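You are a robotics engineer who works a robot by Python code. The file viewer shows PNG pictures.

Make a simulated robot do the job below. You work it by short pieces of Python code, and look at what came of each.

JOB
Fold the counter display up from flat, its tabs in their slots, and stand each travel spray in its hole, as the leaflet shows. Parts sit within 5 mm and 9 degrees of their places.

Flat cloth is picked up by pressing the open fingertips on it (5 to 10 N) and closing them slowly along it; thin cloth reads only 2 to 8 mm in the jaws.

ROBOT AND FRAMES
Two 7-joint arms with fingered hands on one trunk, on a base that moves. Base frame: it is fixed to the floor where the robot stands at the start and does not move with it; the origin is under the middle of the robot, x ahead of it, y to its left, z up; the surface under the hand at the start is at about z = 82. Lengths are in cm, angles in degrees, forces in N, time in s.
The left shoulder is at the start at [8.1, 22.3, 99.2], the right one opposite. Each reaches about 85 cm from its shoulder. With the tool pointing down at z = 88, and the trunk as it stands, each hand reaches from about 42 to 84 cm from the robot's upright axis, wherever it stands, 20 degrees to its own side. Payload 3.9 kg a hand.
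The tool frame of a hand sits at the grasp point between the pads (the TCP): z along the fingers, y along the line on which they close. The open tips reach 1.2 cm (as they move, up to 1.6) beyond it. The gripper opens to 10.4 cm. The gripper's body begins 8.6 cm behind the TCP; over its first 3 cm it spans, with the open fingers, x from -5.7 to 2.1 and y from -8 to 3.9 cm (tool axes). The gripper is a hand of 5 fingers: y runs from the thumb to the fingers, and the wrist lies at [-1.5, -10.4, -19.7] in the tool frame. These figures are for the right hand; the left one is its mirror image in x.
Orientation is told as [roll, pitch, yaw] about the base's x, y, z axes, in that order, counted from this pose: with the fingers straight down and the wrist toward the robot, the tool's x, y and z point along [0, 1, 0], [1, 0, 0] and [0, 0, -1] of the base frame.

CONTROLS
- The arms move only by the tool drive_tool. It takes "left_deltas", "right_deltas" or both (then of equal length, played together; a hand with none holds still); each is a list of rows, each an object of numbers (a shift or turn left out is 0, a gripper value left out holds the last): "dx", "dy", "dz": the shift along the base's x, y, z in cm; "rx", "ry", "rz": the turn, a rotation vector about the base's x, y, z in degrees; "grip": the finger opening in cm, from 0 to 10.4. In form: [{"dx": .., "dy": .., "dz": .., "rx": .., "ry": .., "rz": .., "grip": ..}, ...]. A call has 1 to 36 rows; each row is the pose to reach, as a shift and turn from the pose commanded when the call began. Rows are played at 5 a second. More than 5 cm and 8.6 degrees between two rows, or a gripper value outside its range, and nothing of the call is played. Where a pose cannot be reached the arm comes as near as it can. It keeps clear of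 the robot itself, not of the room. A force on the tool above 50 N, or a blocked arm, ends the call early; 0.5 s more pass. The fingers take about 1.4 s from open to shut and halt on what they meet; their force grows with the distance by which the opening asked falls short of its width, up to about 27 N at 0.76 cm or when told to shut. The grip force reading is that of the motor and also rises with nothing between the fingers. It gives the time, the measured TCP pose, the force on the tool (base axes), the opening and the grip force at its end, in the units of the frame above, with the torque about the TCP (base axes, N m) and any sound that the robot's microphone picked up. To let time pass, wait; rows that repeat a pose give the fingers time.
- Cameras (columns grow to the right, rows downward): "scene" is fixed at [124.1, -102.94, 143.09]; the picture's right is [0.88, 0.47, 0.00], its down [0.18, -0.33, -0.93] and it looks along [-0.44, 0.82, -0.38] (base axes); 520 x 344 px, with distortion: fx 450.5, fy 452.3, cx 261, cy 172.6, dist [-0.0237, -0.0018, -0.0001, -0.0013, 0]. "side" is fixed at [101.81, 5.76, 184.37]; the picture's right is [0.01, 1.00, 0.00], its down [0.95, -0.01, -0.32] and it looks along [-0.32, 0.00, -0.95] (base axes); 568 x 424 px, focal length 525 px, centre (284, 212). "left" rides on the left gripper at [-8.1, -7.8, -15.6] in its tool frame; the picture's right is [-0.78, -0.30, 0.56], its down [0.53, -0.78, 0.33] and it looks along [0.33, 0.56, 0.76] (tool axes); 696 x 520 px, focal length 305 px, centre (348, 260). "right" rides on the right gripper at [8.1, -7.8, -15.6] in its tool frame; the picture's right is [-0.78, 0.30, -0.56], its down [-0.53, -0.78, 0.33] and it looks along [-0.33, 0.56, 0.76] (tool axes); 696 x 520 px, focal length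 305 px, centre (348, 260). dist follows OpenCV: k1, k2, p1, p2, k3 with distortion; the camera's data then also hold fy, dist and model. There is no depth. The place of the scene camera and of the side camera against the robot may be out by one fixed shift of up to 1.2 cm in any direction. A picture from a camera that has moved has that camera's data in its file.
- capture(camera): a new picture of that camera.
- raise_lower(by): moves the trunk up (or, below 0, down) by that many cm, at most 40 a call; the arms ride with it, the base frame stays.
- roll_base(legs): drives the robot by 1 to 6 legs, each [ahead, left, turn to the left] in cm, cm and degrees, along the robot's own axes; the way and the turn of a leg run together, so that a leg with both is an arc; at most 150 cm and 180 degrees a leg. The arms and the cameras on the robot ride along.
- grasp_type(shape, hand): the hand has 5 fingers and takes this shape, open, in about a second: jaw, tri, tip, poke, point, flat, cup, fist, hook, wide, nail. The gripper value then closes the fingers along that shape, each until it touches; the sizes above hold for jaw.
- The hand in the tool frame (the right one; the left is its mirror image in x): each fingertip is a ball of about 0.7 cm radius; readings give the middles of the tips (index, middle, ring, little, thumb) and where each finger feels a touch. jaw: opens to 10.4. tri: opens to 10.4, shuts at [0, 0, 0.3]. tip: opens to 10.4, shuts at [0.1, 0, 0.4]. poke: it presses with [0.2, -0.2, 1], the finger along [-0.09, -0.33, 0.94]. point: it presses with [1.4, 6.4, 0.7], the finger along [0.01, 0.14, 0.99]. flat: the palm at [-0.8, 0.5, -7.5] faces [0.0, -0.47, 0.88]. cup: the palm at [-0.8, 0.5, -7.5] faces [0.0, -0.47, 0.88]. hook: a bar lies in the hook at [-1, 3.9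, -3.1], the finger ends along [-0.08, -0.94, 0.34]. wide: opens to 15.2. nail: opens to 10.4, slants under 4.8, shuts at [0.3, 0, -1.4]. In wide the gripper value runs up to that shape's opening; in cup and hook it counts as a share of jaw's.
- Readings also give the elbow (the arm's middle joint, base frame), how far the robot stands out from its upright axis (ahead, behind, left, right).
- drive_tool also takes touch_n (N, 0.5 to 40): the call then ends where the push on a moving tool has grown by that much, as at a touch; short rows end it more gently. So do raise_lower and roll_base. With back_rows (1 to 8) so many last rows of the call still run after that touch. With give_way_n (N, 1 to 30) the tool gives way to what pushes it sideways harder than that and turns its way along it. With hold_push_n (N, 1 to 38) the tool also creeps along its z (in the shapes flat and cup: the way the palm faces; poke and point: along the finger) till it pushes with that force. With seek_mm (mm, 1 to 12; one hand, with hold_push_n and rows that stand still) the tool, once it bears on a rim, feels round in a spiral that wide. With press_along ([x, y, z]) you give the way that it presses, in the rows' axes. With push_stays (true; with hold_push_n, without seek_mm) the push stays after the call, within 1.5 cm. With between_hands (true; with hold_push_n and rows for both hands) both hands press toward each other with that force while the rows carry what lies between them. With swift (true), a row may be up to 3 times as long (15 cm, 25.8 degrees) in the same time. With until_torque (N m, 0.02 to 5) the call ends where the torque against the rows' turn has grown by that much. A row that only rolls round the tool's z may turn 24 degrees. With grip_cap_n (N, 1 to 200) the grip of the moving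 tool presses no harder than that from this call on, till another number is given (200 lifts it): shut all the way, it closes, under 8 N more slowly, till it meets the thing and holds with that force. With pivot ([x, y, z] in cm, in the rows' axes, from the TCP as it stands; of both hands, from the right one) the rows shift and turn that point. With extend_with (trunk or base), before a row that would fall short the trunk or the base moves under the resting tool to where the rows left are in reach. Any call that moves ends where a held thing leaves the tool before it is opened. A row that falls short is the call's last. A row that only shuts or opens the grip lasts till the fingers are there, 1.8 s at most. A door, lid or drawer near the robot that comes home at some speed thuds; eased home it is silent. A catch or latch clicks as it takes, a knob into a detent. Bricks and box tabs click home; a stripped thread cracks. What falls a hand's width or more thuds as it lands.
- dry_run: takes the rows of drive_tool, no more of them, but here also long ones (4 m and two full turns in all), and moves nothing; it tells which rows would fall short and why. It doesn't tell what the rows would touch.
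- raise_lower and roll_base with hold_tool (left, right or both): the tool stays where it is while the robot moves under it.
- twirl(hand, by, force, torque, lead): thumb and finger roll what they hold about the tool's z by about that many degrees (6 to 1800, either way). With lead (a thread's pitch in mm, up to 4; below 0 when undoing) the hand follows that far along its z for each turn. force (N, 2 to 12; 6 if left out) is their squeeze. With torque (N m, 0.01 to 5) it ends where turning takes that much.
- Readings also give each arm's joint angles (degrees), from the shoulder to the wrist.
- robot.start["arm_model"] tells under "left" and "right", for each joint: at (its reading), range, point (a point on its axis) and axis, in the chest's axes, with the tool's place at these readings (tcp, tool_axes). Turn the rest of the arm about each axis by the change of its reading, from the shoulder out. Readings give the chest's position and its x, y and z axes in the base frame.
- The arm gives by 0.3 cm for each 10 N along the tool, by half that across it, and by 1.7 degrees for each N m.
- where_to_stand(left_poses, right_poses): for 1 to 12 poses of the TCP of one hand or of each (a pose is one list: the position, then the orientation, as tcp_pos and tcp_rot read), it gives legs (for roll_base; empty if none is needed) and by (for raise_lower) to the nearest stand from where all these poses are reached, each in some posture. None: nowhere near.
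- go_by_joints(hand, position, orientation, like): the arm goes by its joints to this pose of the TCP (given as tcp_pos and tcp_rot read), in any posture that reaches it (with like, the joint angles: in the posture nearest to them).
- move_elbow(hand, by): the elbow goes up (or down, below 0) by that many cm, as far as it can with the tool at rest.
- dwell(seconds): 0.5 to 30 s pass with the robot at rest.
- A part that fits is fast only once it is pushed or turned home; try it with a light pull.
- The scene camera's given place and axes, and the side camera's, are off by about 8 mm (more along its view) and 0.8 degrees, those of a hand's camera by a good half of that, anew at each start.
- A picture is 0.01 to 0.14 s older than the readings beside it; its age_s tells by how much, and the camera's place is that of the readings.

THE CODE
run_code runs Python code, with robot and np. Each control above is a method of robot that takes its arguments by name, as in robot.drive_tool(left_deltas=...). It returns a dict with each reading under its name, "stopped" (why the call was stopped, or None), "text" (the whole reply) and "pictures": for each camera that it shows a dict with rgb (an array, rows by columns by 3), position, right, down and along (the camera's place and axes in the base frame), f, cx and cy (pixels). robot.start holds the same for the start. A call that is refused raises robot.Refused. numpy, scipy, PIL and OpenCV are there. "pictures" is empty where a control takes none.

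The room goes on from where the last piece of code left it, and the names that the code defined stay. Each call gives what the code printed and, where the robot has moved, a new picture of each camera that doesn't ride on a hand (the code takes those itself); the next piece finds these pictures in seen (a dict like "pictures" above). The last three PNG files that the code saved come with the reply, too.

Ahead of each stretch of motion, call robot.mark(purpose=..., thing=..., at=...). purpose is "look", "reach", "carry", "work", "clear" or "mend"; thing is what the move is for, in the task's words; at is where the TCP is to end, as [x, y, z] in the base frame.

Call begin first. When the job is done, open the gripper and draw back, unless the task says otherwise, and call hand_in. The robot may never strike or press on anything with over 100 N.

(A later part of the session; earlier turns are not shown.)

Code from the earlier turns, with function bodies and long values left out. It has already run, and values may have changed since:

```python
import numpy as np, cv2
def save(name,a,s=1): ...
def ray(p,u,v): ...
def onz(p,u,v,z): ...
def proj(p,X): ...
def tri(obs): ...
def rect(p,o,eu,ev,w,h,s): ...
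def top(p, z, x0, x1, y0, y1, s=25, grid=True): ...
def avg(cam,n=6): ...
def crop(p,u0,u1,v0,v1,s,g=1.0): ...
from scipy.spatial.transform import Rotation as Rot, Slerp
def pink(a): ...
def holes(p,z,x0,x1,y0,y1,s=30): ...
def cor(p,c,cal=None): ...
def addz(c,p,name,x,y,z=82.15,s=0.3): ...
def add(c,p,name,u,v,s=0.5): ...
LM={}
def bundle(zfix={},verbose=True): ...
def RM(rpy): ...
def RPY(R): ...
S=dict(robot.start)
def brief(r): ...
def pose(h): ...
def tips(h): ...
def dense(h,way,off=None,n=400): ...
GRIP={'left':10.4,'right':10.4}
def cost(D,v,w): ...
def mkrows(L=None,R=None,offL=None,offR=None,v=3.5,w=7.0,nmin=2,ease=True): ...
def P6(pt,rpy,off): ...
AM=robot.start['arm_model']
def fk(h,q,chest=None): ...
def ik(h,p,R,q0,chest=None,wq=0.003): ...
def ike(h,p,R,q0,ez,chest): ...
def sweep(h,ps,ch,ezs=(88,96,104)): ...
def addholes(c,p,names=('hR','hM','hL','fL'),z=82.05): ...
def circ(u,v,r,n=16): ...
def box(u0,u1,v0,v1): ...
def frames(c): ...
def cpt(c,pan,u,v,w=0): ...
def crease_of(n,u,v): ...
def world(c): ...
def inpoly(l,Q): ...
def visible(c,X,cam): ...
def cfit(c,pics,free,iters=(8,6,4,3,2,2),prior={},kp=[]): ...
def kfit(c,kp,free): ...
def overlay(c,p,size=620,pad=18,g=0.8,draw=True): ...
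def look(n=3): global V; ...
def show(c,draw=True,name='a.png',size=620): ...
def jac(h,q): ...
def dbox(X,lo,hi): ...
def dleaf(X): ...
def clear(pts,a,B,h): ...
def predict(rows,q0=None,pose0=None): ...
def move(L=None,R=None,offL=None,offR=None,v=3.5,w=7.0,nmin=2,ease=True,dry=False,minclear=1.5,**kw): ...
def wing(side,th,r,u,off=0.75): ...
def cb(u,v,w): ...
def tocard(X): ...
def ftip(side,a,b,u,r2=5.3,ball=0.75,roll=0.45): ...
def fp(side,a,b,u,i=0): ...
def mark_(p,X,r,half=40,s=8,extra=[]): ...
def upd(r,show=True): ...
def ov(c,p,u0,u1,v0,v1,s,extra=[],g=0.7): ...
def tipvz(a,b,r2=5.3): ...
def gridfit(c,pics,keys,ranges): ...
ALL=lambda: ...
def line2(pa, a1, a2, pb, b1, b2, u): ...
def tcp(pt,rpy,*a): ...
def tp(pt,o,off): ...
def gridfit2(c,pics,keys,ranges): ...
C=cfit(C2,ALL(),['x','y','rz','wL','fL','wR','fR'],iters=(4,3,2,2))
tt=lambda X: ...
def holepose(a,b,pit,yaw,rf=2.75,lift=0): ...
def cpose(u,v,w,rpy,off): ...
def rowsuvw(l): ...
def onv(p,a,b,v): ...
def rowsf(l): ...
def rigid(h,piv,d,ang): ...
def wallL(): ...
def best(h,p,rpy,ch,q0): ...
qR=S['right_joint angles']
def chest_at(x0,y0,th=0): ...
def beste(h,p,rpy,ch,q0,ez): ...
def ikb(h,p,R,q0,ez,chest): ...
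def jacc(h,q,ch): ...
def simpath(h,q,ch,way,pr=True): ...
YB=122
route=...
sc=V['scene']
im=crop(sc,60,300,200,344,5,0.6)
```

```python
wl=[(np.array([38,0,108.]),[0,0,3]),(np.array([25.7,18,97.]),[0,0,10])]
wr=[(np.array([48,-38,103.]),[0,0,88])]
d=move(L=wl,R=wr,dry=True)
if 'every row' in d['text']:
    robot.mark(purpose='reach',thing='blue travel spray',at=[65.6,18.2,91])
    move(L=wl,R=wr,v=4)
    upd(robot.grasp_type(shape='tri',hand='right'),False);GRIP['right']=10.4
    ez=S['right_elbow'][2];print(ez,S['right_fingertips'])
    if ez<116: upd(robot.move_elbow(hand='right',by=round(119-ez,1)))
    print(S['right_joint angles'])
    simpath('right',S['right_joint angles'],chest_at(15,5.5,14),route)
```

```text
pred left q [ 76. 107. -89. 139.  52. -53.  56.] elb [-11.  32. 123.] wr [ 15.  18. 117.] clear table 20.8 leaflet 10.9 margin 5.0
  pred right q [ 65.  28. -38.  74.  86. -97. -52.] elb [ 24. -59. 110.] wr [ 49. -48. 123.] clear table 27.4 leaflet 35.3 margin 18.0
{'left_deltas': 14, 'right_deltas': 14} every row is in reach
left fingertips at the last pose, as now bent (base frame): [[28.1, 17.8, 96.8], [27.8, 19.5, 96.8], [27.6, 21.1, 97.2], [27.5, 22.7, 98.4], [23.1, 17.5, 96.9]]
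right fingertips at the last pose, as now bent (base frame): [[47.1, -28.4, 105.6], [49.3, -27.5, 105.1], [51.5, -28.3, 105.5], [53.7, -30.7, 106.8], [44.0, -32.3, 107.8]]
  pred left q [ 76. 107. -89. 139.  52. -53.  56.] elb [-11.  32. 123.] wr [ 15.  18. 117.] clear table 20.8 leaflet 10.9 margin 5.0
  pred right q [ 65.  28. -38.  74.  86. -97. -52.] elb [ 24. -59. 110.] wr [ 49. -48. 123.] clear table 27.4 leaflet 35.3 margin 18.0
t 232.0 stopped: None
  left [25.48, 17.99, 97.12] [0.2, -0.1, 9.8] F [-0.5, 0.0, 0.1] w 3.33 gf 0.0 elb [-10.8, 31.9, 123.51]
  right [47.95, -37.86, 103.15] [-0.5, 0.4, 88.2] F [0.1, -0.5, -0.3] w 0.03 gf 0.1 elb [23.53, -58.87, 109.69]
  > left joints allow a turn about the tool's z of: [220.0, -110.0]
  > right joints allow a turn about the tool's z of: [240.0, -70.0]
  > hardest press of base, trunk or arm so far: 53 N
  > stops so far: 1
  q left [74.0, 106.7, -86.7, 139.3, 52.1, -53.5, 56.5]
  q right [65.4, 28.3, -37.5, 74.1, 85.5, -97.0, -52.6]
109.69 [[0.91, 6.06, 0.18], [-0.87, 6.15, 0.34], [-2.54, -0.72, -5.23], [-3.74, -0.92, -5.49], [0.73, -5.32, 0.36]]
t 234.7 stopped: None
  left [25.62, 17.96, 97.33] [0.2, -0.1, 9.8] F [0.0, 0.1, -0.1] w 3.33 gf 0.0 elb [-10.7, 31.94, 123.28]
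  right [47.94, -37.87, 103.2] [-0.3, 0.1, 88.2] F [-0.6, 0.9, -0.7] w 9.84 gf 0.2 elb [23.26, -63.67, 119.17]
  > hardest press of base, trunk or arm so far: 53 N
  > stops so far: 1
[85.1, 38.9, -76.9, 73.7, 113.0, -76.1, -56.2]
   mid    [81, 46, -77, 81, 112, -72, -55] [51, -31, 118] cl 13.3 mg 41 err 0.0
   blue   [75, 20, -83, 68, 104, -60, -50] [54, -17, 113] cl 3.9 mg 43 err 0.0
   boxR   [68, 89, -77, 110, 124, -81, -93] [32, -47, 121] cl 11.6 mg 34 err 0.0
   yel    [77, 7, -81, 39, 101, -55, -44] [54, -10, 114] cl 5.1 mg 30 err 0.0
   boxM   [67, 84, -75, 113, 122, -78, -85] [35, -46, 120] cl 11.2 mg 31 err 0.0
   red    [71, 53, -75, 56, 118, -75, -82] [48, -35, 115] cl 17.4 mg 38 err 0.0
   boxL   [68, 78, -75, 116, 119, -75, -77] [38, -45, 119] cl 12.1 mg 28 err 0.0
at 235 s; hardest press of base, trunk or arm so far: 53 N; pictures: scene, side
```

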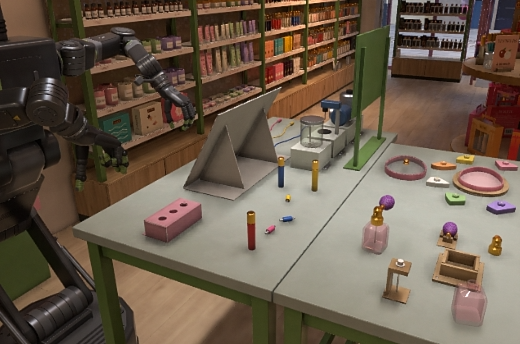

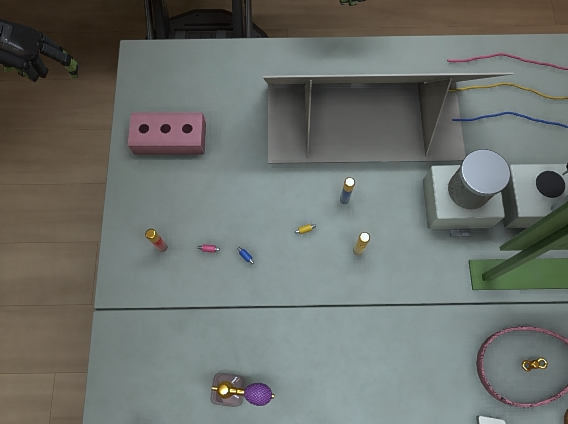

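```python
robot.mark(purpose='reach',thing='blue travel spray',at=[70.6,3,103])
upd(robot.roll_base(legs=[[4,19,0],[17.3,6.5,14]]))
print(S['robot x, y, heading'],S['chest position'],S['right_fingertips'])
look(3)
def dots(p,pts,im,u0=0,v0=0,s=1,col=(0,255,255)):
    for X in pts:
        q=proj(p,np.array(X,float));cv2.circle(im,(int((q[0]-u0+.5)*s),int((q[1]-v0+.5)*s)),2,col,-1)
    return im
im=crop(V['right'],0,696,0,520,2,0.8)
dots(V['right'],[LM['blue'],LM['yel'],LM['red'],[65.62,18.18,82],[76.46,20.35,82],LM['lb']],im,s=2)
save('a.png',im)
```

```text
t 238.0 stopped: None
  left [35.38, 51.86, 97.13] [0.1, 0.0, 23.5] F [0.1, -0.2, 0.0] w 3.33 gf 0.0 elb [-3.51, 56.9, 123.33]
  right [70.46, 2.93, 103.04] [-0.2, 0.2, 102.1] F [0.2, 0.0, 2.0] w 9.84 gf 0.1 elb [52.25, -27.88, 119.15]
  > hardest press of base, trunk or arm so far: 53 N
  > stops so far: 1
[14.55, 5.43, 13.8] [12.58, 5.01, 121.42] [[0.99, 5.89, 0.33], [-0.84, 5.89, 0.36], [-2.55, -0.64, -5.56], [-3.78, -0.87, -6.1], [0.02, -6.0, 0.09]]
at 238 s; hardest press of base, trunk or arm so far: 53 N; pictures: scene, side, a.png
```

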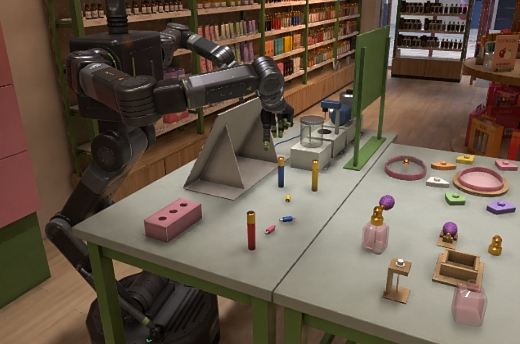

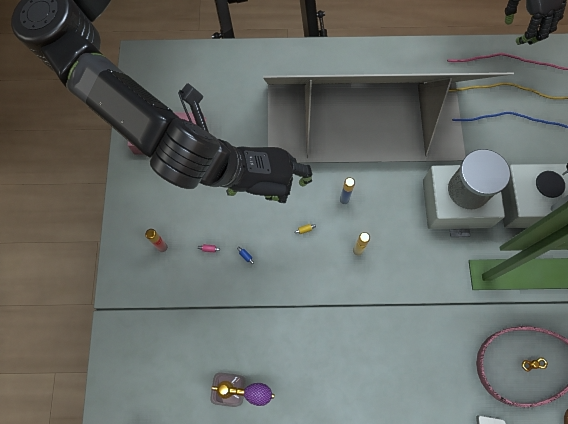

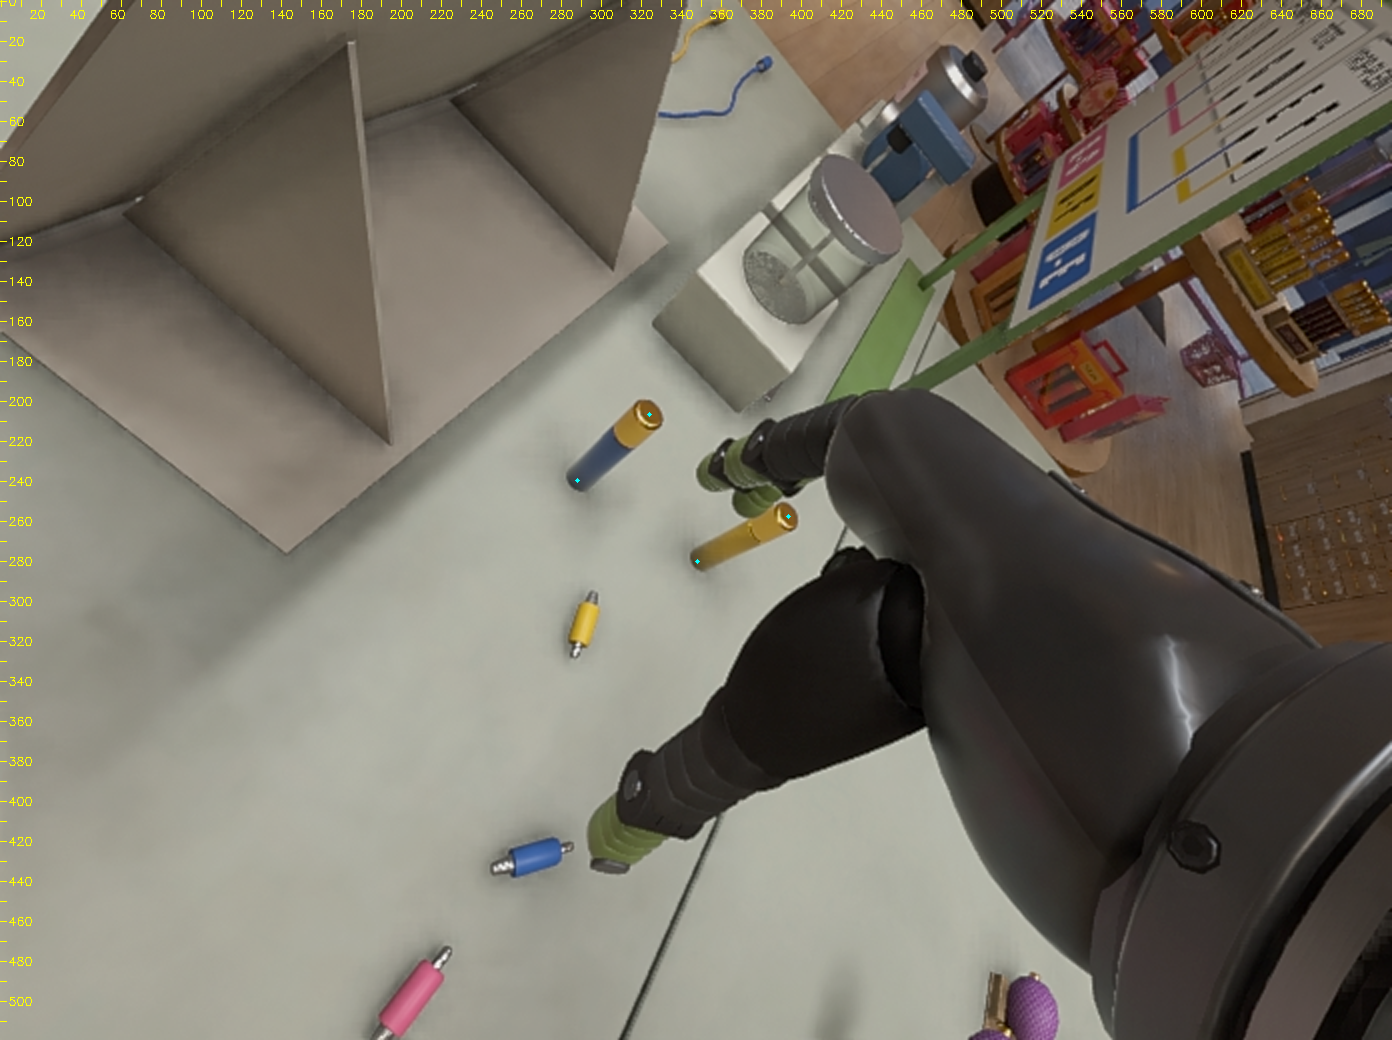

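```python
BLU=np.array([65.62,18.18]);RB=[0,0,104]
robot.mark(purpose='reach',thing='blue travel spray',at=[65.6,18.2,91.0])
move(R=[([67.2,13.5,98],RB,6.5),([*BLU,94.6],RB,5.0)],v=3,minclear=2)
look(3);r=V['right']
q=proj(r,np.array([*BLU,88])).astype(int);u0,v0=q[0]-90,q[1]-80
im=crop(r,u0,u0+200,v0,v0+160,6,0.8)
def ring(X,rad=0.95,n=16): return [np.array(X,float)+rad*np.array([np.cos(a),np.sin(a),0]) for a in np.arange(n)*2*np.pi/n]
dots(r,ring([*BLU,92.2])+ring([*BLU,82])+list(tips('right')),im,u0,v0,6);save('a.png',im);print(S['right_fingertips'])
```

```text
pred right q [ 79.  20. -82.  70. 105. -62. -48.] elb [ 54. -18. 115.] wr [ 69.   8. 115.] clear table 18.4 leaflet 3.6 margin 43.0
t 240.3 stopped: None
  left [35.27, 51.81, 97.26] [0.1, 0.0, 23.5] F [0.5, 0.2, 0.4] w 3.33 gf 0.0 elb [-3.31, 56.76, 123.15]
  right [65.39, 18.1, 94.65] [0.1, -0.2, 103.7] F [0.4, -0.7, -0.6] w 6.37 gf 0.0 elb [53.91, -17.89, 114.7]
  > right joints allow a turn about the tool's z of: [200.0, -50.0]
  > hardest press of base, trunk or arm so far: 53 N
  > stops so far: 1
  q right [78.3, 20.9, -81.2, 70.8, 104.0, -62.8, -47.4]
[[0.84, 3.08, 0.32], [-0.91, 3.12, 0.42], [-2.55, -0.64, -5.56], [-3.64, -0.84, -6.32], [0.0, -4.44, 0.39]]
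at 241 s; hardest press of base, trunk or arm so far: 53 N; pictures: scene, side, a.png
```

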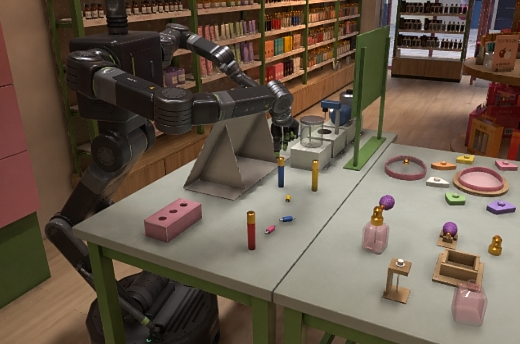

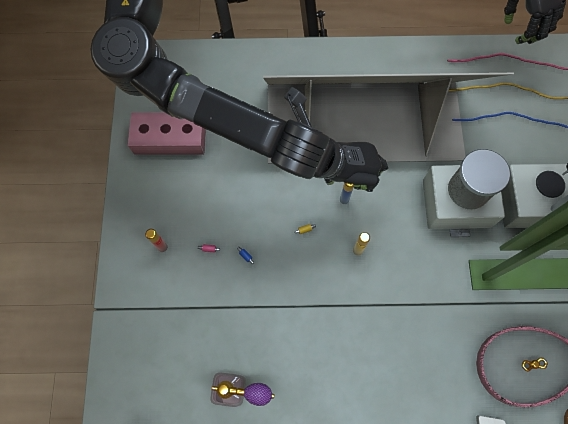

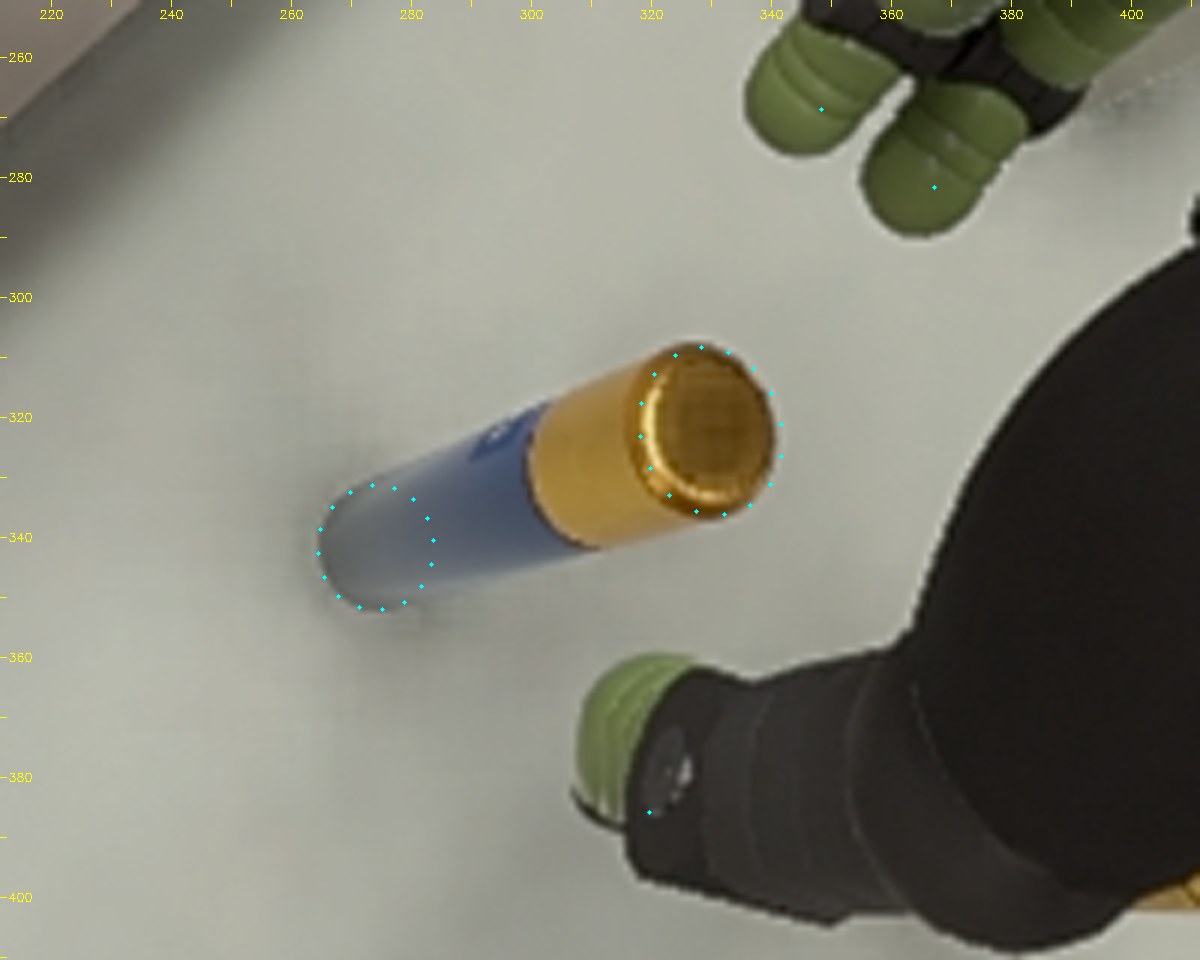

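```python
move(R=[([65.72,18.2,92.8],RB,4.2),([65.72,18.2,90.9],RB,3.4)],v=1.2,minclear=2)
upd(robot.drive_tool(right_deltas=[{'grip':0.8}],grip_cap_n=10));GRIP['right']=0.8
upd(robot.dwell(seconds=0.5))
print(S['right_fingertips'])
look(3);r=V['right']
q=proj(r,np.array([*BLU,88])).astype(int);u0,v0=q[0]-90,q[1]-80
im=crop(r,u0,u0+200,v0,v0+160,6,0.8)
dots(r,ring([*BLU,92.2])+ring([*BLU,82])+list(tips('right')),im,u0,v0,6);save('a.png',im)
```

```text
pred right q [ 75.  19. -82.  67. 103. -61. -51.] elb [ 53. -17. 113.] wr [ 70.   8. 111.] clear table 14.4 leaflet 3.5 margin 42.0
t 242.3 stopped: None
  left [35.26, 51.82, 97.25] [0.1, 0.0, 23.5] F [0.1, -0.4, -0.3] w 3.33 gf 0.1 elb [-3.51, 56.71, 123.12]
  right [65.83, 18.19, 90.95] [0.0, 0.4, 104.3] F [-0.7, -0.6, -0.5] w 3.24 gf 0.0 elb [53.6, -17.1, 113.16]
  > right joints allow a turn about the tool's z of: [200.0, -50.0]
  > hardest press of base, trunk or arm so far: 53 N
  > stops so far: 1
  q right [75.5, 19.0, -82.7, 66.8, 103.7, -60.7, -51.4]
t 243.5 stopped: None
  left [35.26, 51.82, 97.25] [0.1, 0.0, 23.5] F [0.0, -0.3, 0.0] w 3.33 gf 0.0 elb [-3.51, 56.71, 123.12]
  right [65.85, 18.17, 90.99] [0.0, 0.4, 104.3] F [-0.9, 0.7, 0.8] w 1.51 gf 7.0 elb [53.52, -17.19, 113.31]
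  > left_mean force: [0.16, -0.22, -0.26]
  > right_mean force: [0.01, 0.09, 0.04]
  > right_touch: [[0.57, 1.12, 0.45], [-0.47, 1.03, 0.48], -, -, [0.11, -0.88, 0.3]]
  > right joints allow a turn about the tool's z of: [200.0, -50.0]
  > hardest press of base, trunk or arm so far: 53 N
  > stops so far: 1
t 244.0 stopped: None
  left [35.26, 51.82, 97.25] [0.1, 0.0, 23.5] F [0.1, -0.1, 0.2] w 3.33 gf 0.0 elb [-3.51, 56.71, 123.12]
  right [65.84, 18.17, 90.99] [0.0, 0.4, 104.3] F [0.3, 0.1, 1.1] w 1.53 gf 6.8 elb [53.52, -17.19, 113.31]
  > left_mean force: [-0.32, 0.56, -0.15]
  > right_mean force: [0.05, -0.18, 0.23]
  > right_touch: [[0.59, 1.11, 0.38], [-0.48, 1.02, 0.47], -, -, [0.04, -0.75, 0.31]]
  > hardest press of base, trunk or arm so far: 53 N
  > stops so far: 1
[[0.73, 1.5, 0.41], [-0.91, 1.34, 0.46], [-2.46, -0.73, -6.26], [-3.57, -0.86, -6.89], [-0.01, -1.35, 0.29]]
at 244 s; hardest press of base, trunk or arm so far: 53 N; pictures: scene, side, a.png
```

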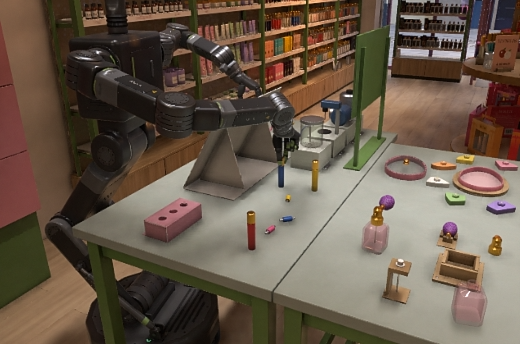

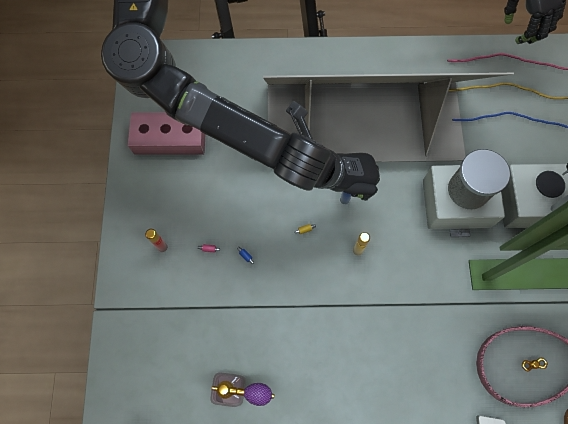

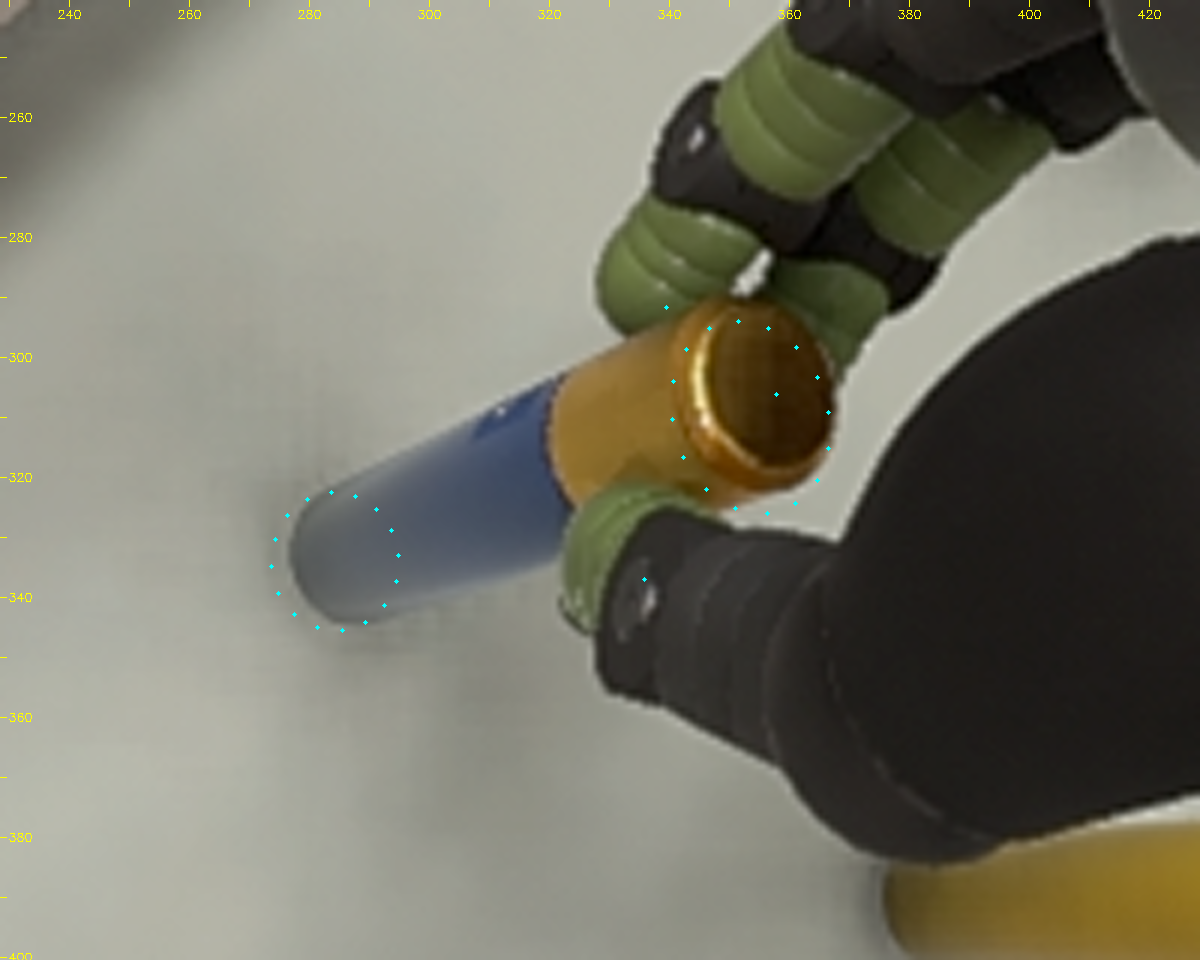

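```python
HO={k:cpt(C,'top',8.5,v) for k,v in(('R',-4.5),('M',0),('L',4.5))};print(HO)
RX=[0,0,122];h=HO['R']
robot.mark(purpose='carry',thing='blue travel spray to the right hole',at=[round(float(h[0]),1),round(float(h[1]),1),91.2])
move(R=[([66.0,17.8,93.5],RB),([67.5,9,97.8],[0,0,105]),([65.5,-4,98.8],[0,0,110]),([55,-19,98.3],[0,0,119]),([h[0],h[1],96.9],RX)],v=3,minclear=2)
look(4);r=V['right'];p,Rr=pose('right')
q=proj(r,h).astype(int);u0,v0=q[0]-60,q[1]-70
im=crop(r,u0,u0+170,v0,v0+130,7,0.8)
dots(r,ring(h+[0,0,0.1],1.1),im,u0,v0,7);dots(r,ring(p-[0,0,8.95]),im,u0,v0,7,(0,255,0));save('a.png',im)
o=[]
for k in('scene','side'):
    q=proj(V[k],h+[0,0,2]).astype(int);im=crop(V[k],q[0]-35,q[0]+35,q[1]-45,q[1]+35,9,0.8);dots(V[k],ring(h+[0,0,0.1],1.1),im,q[0]-35,q[1]-45,9);dots(V[k],ring(p-[0,0,8.95]),im,q[0]-35,q[1]-45,9,(0,255,0));o.append(im)
save('b.png',np.hstack(o))
```

```text
{'R': array([ 51.31, -23.4 ,  86.65]), 'M': array([ 51.35, -18.9 ,  86.65]), 'L': array([ 51.4 , -14.4 ,  86.65])}
  pred right q [ 68.  89. -76. 109. 124. -82. -93.] elb [ 32. -47. 121.] wr [ 58. -32. 117.] clear table 15.5 leaflet 3.8 margin 33.0
t 249.0 stopped: None
  left [35.23, 51.67, 97.27] [0.1, -0.1, 23.5] F [0.1, 0.9, 0.2] w 3.33 gf 0.1 elb [-3.52, 57.0, 123.28]
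  right [51.22, -23.29, 97.04] [0.1, -0.3, 121.9] F [-0.4, -0.4, -0.5] w 1.53 gf 7.2 elb [32.59, -47.04, 120.49]
  > right_touch: [[0.57, 1.07, 0.42], [-0.55, 1.04, 0.38], -, -, [0.1, -0.85, 0.33]]
  > right joints allow a turn about the tool's z of: [100.0, -120.0]
  > hardest press of base, trunk or arm so far: 53 N
  > stops so far: 1
  q right [67.1, 88.3, -74.1, 109.1, 124.4, -82.6, -92.2]
at 249 s; hardest press of base, trunk or arm so far: 53 N; pictures: scene, side, a.png, b.png
```

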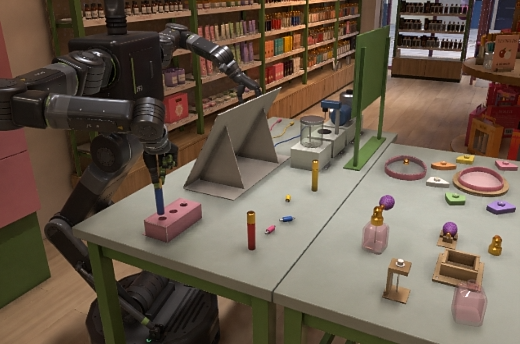

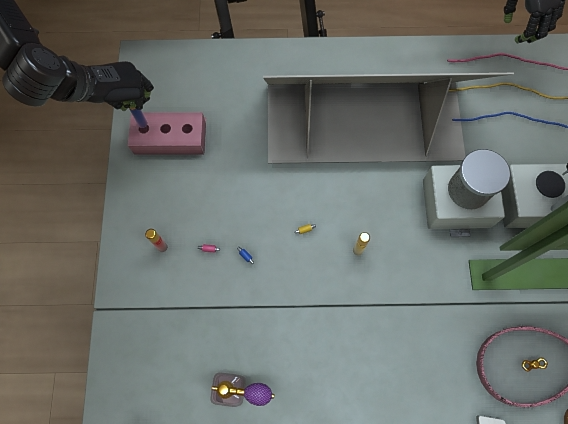

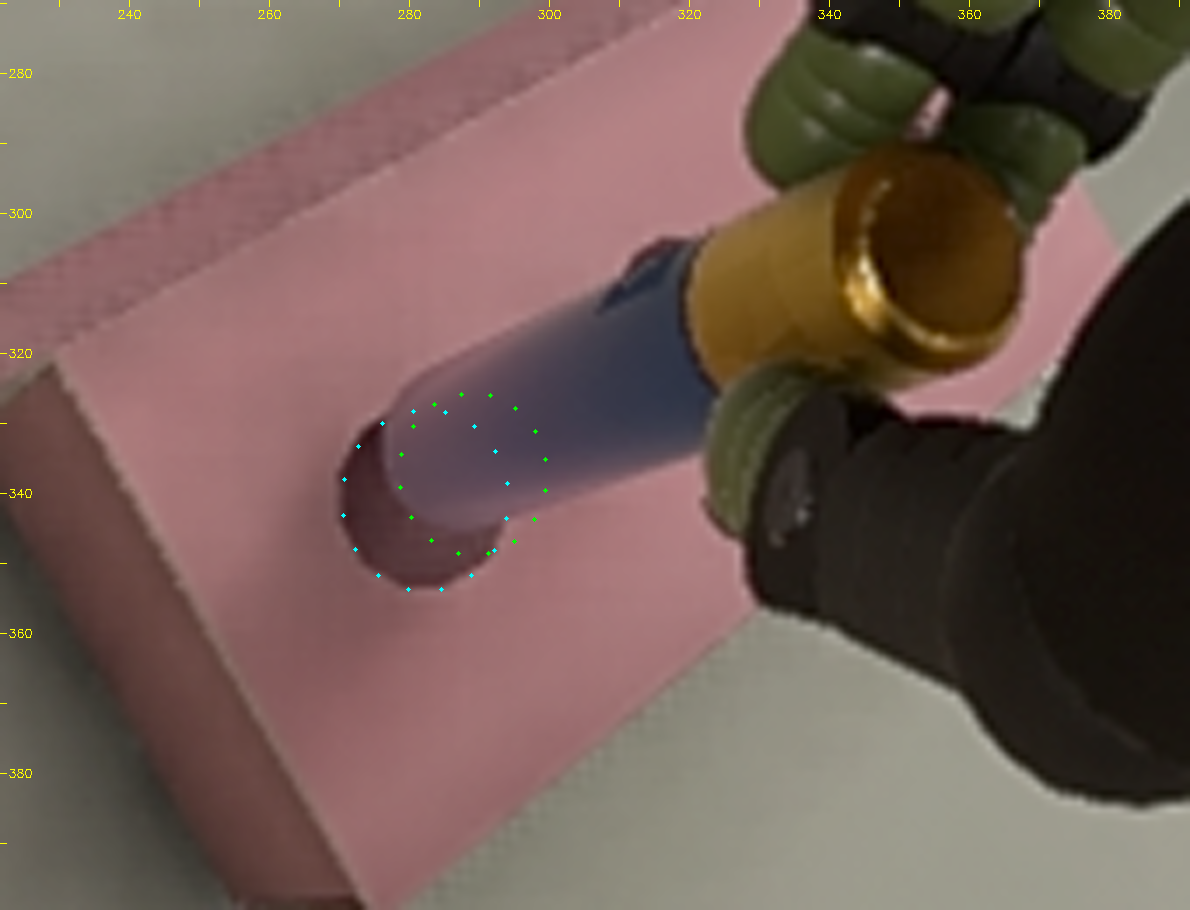

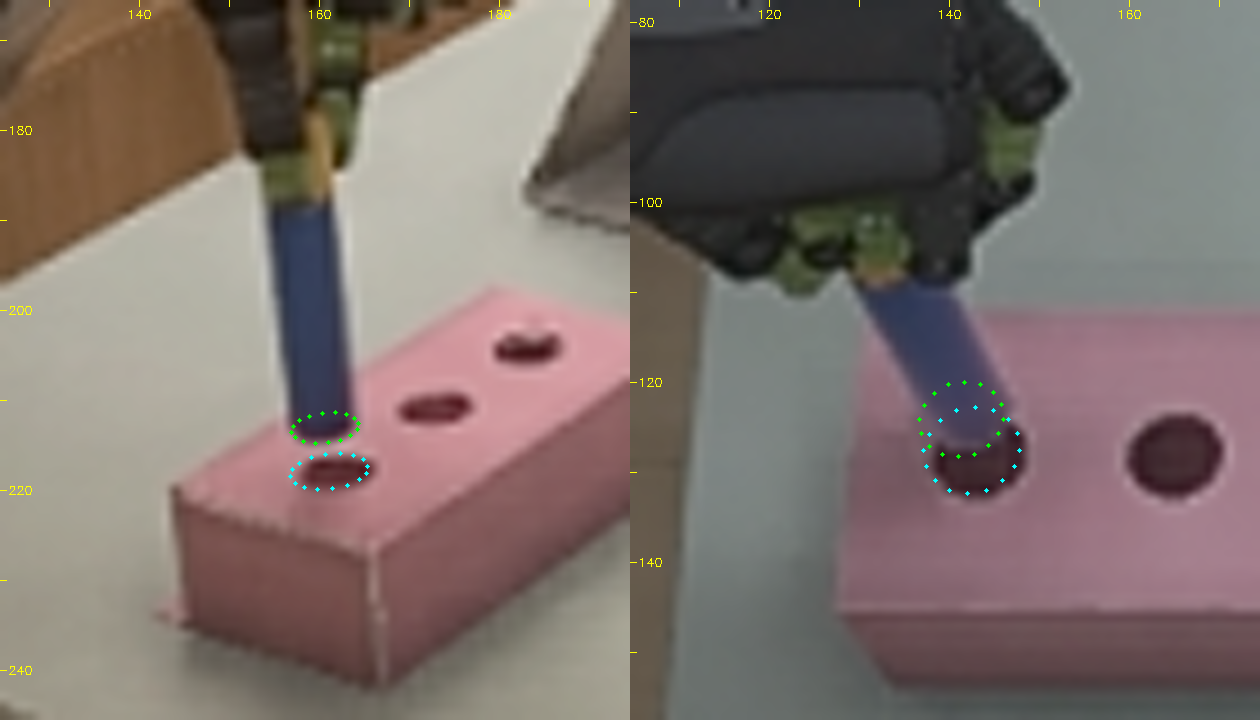

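```python
zb=p[2]-8.95
B_=onz(r,286.8,333.7,zb);H_=onz(r,281.6,340.6,86.75);print(B_,H_,H_-B_,(B_-p)@Rr)
FOOT=(B_-p)@Rr
def overhole(h,name='a.png'):
    look(4);r=V['right'];p,Rr=pose('right')
    q=proj(r,h).astype(int);u0,v0=q[0]-30,q[1]-35
    im=crop(r,u0,u0+75,v0,v0+60,12,0.8);raw=im.copy()
    dots(r,ring(h,1.1),im,u0,v0,12);dots(r,ring(p+Rr@FOOT),im,u0,v0,12,(0,255,0));save(name,np.hstack([im,raw]))
    o=[]
    for k in('scene','side'):
        q=proj(V[k],h+[0,0,2]).astype(int);im=crop(V[k],q[0]-35,q[0]+35,q[1]-45,q[1]+35,9,0.8);o.append(im)
    save('b.png',np.hstack(o));print('foot',(p+Rr@FOOT).round(2),'hole',h.round(2))
move(R=[(H_+[0,0,0.35],None)],offR=FOOT,v=0.6)
overhole(H_)
```

```text
[ 50.86 -23.33  88.09] [ 51.24 -23.46  86.75] [ 0.38 -0.13 -1.34] [0.31 0.1  8.95]
  pred right q [ 66.  88. -75. 108. 124. -82. -93.] elb [ 32. -47. 120.] wr [ 58. -32. 116.] clear table 19.5 leaflet 21.1 margin 33.0
t 249.8 stopped: None
  left [35.23, 51.67, 97.27] [0.1, -0.1, 23.5] F [0.1, -0.4, -0.3] w 3.33 gf 0.0 elb [-3.52, 57.0, 123.28]
  right [51.59, -23.54, 95.9] [-0.2, -0.3, 122.0] F [0.4, 0.1, -0.8] w 1.53 gf 7.3 elb [32.51, -47.17, 120.25]
  > right_touch: [[0.69, 0.95, 0.41], [-0.49, 1.0, 0.42], -, -, [0.05, -0.81, 0.36]]
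  > right joints allow a turn about the tool's z of: [80.0, -120.0]
  > hardest press of base, trunk or arm so far: 53 N
  > stops so far: 1
  q right [66.0, 87.6, -74.7, 107.8, 123.9, -81.6, -93.7]
foot [ 51.27 -23.56  86.95] hole [ 51.24 -23.46  86.75]
at 250 s; hardest press of base, trunk or arm so far: 53 N; pictures: scene, side, a.png, b.png
```

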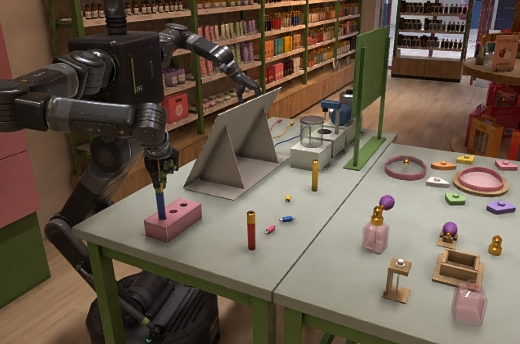

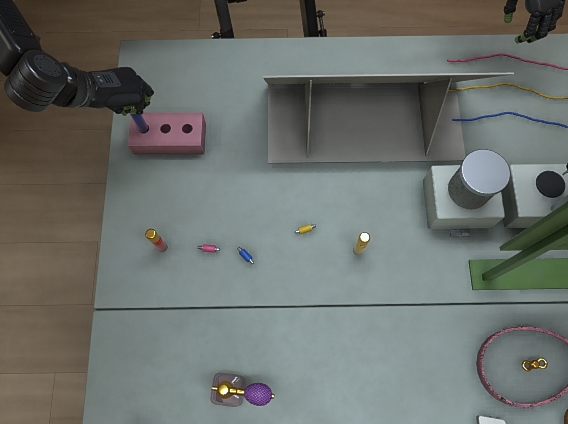

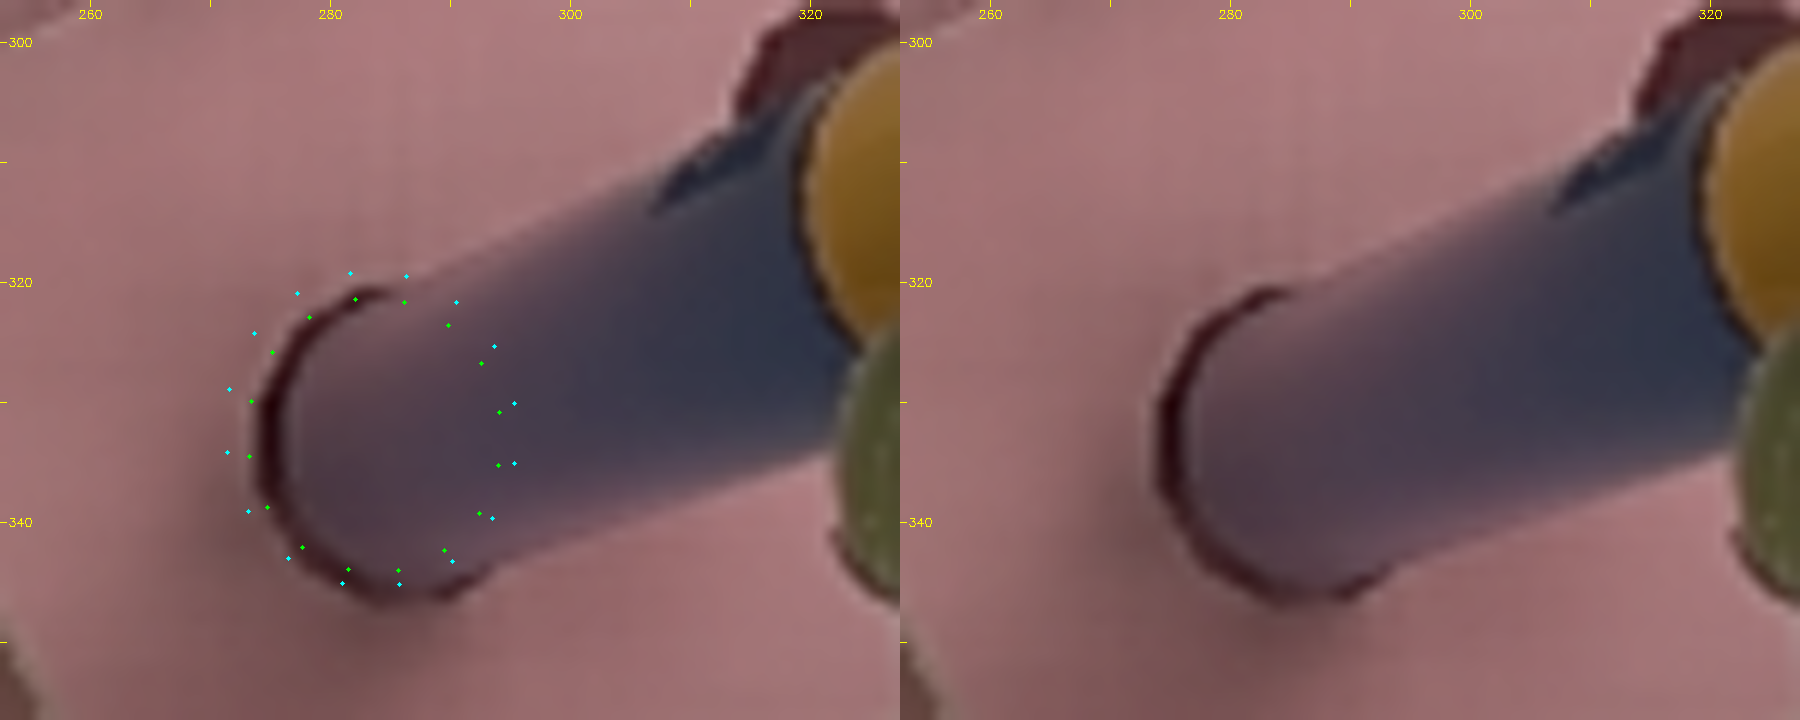

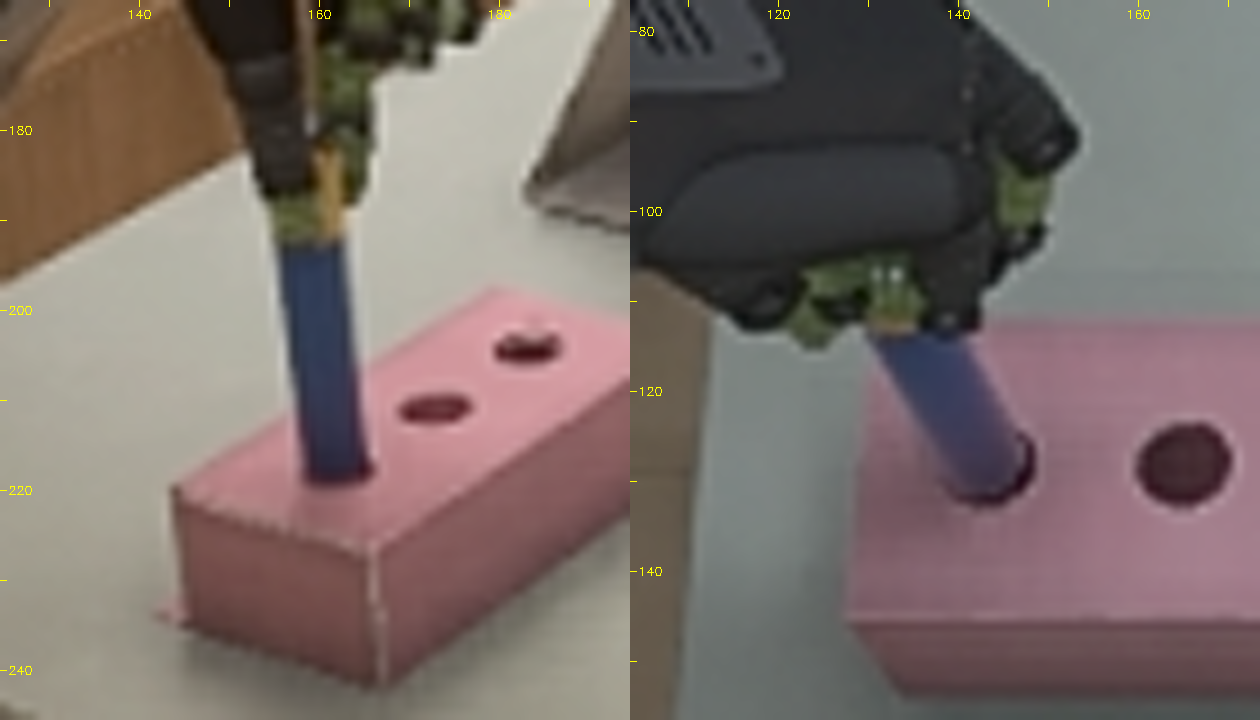

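```python
def insert():
    rows=[{'dz':-z} for z in(0.3,0.6,1.0,1.5,2.0,2.5,3.0,3.5,4.0,4.35,4.6,4.8,4.95,5.1)]
    upd(robot.drive_tool(right_deltas=rows,touch_n=3))
    p,Rr=pose('right');print('foot',(p+Rr@FOOT).round(2))
insert()
overhole(H_)
```

```text
t 253.3 stopped: stopped in row 14 (right hand): the force on the tool changed by as much as was asked; the commanded pose now lies on the row's line, as far along as the tool got
  left [35.23, 51.66, 97.27] [0.1, -0.1, 23.5] F [0.0, 0.2, -0.6] w 3.33 gf 0.1 elb [-3.52, 57.0, 123.28]
  right [51.65, -23.37, 91.05] [-0.4, -0.4, 121.9] F [0.8, 0.9, -0.1] w 1.48 gf 9.5 elb [33.41, -46.28, 119.54]
  > right_touch: [[0.63, 1.04, 0.26], [-0.57, 0.93, 0.32], -, -, [-0.05, -0.82, 0.36]]
  > right joints allow a turn about the tool's z of: [70.0, -120.0]
  > hardest press of base, trunk or arm so far: 53 N
  > stops so far: 1
  > stopped in row 14 (right hand): the force on the tool changed by as much as was asked; the commanded pose now lies on the row's line, as far along as the tool got
foot [ 51.35 -23.36  82.1 ]
foot [ 51.35 -23.36  82.1 ] hole [ 51.24 -23.46  86.75]
at 253 s; hardest press of base, trunk or arm so far: 53 N; pictures: scene, side, a.png, b.png
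```

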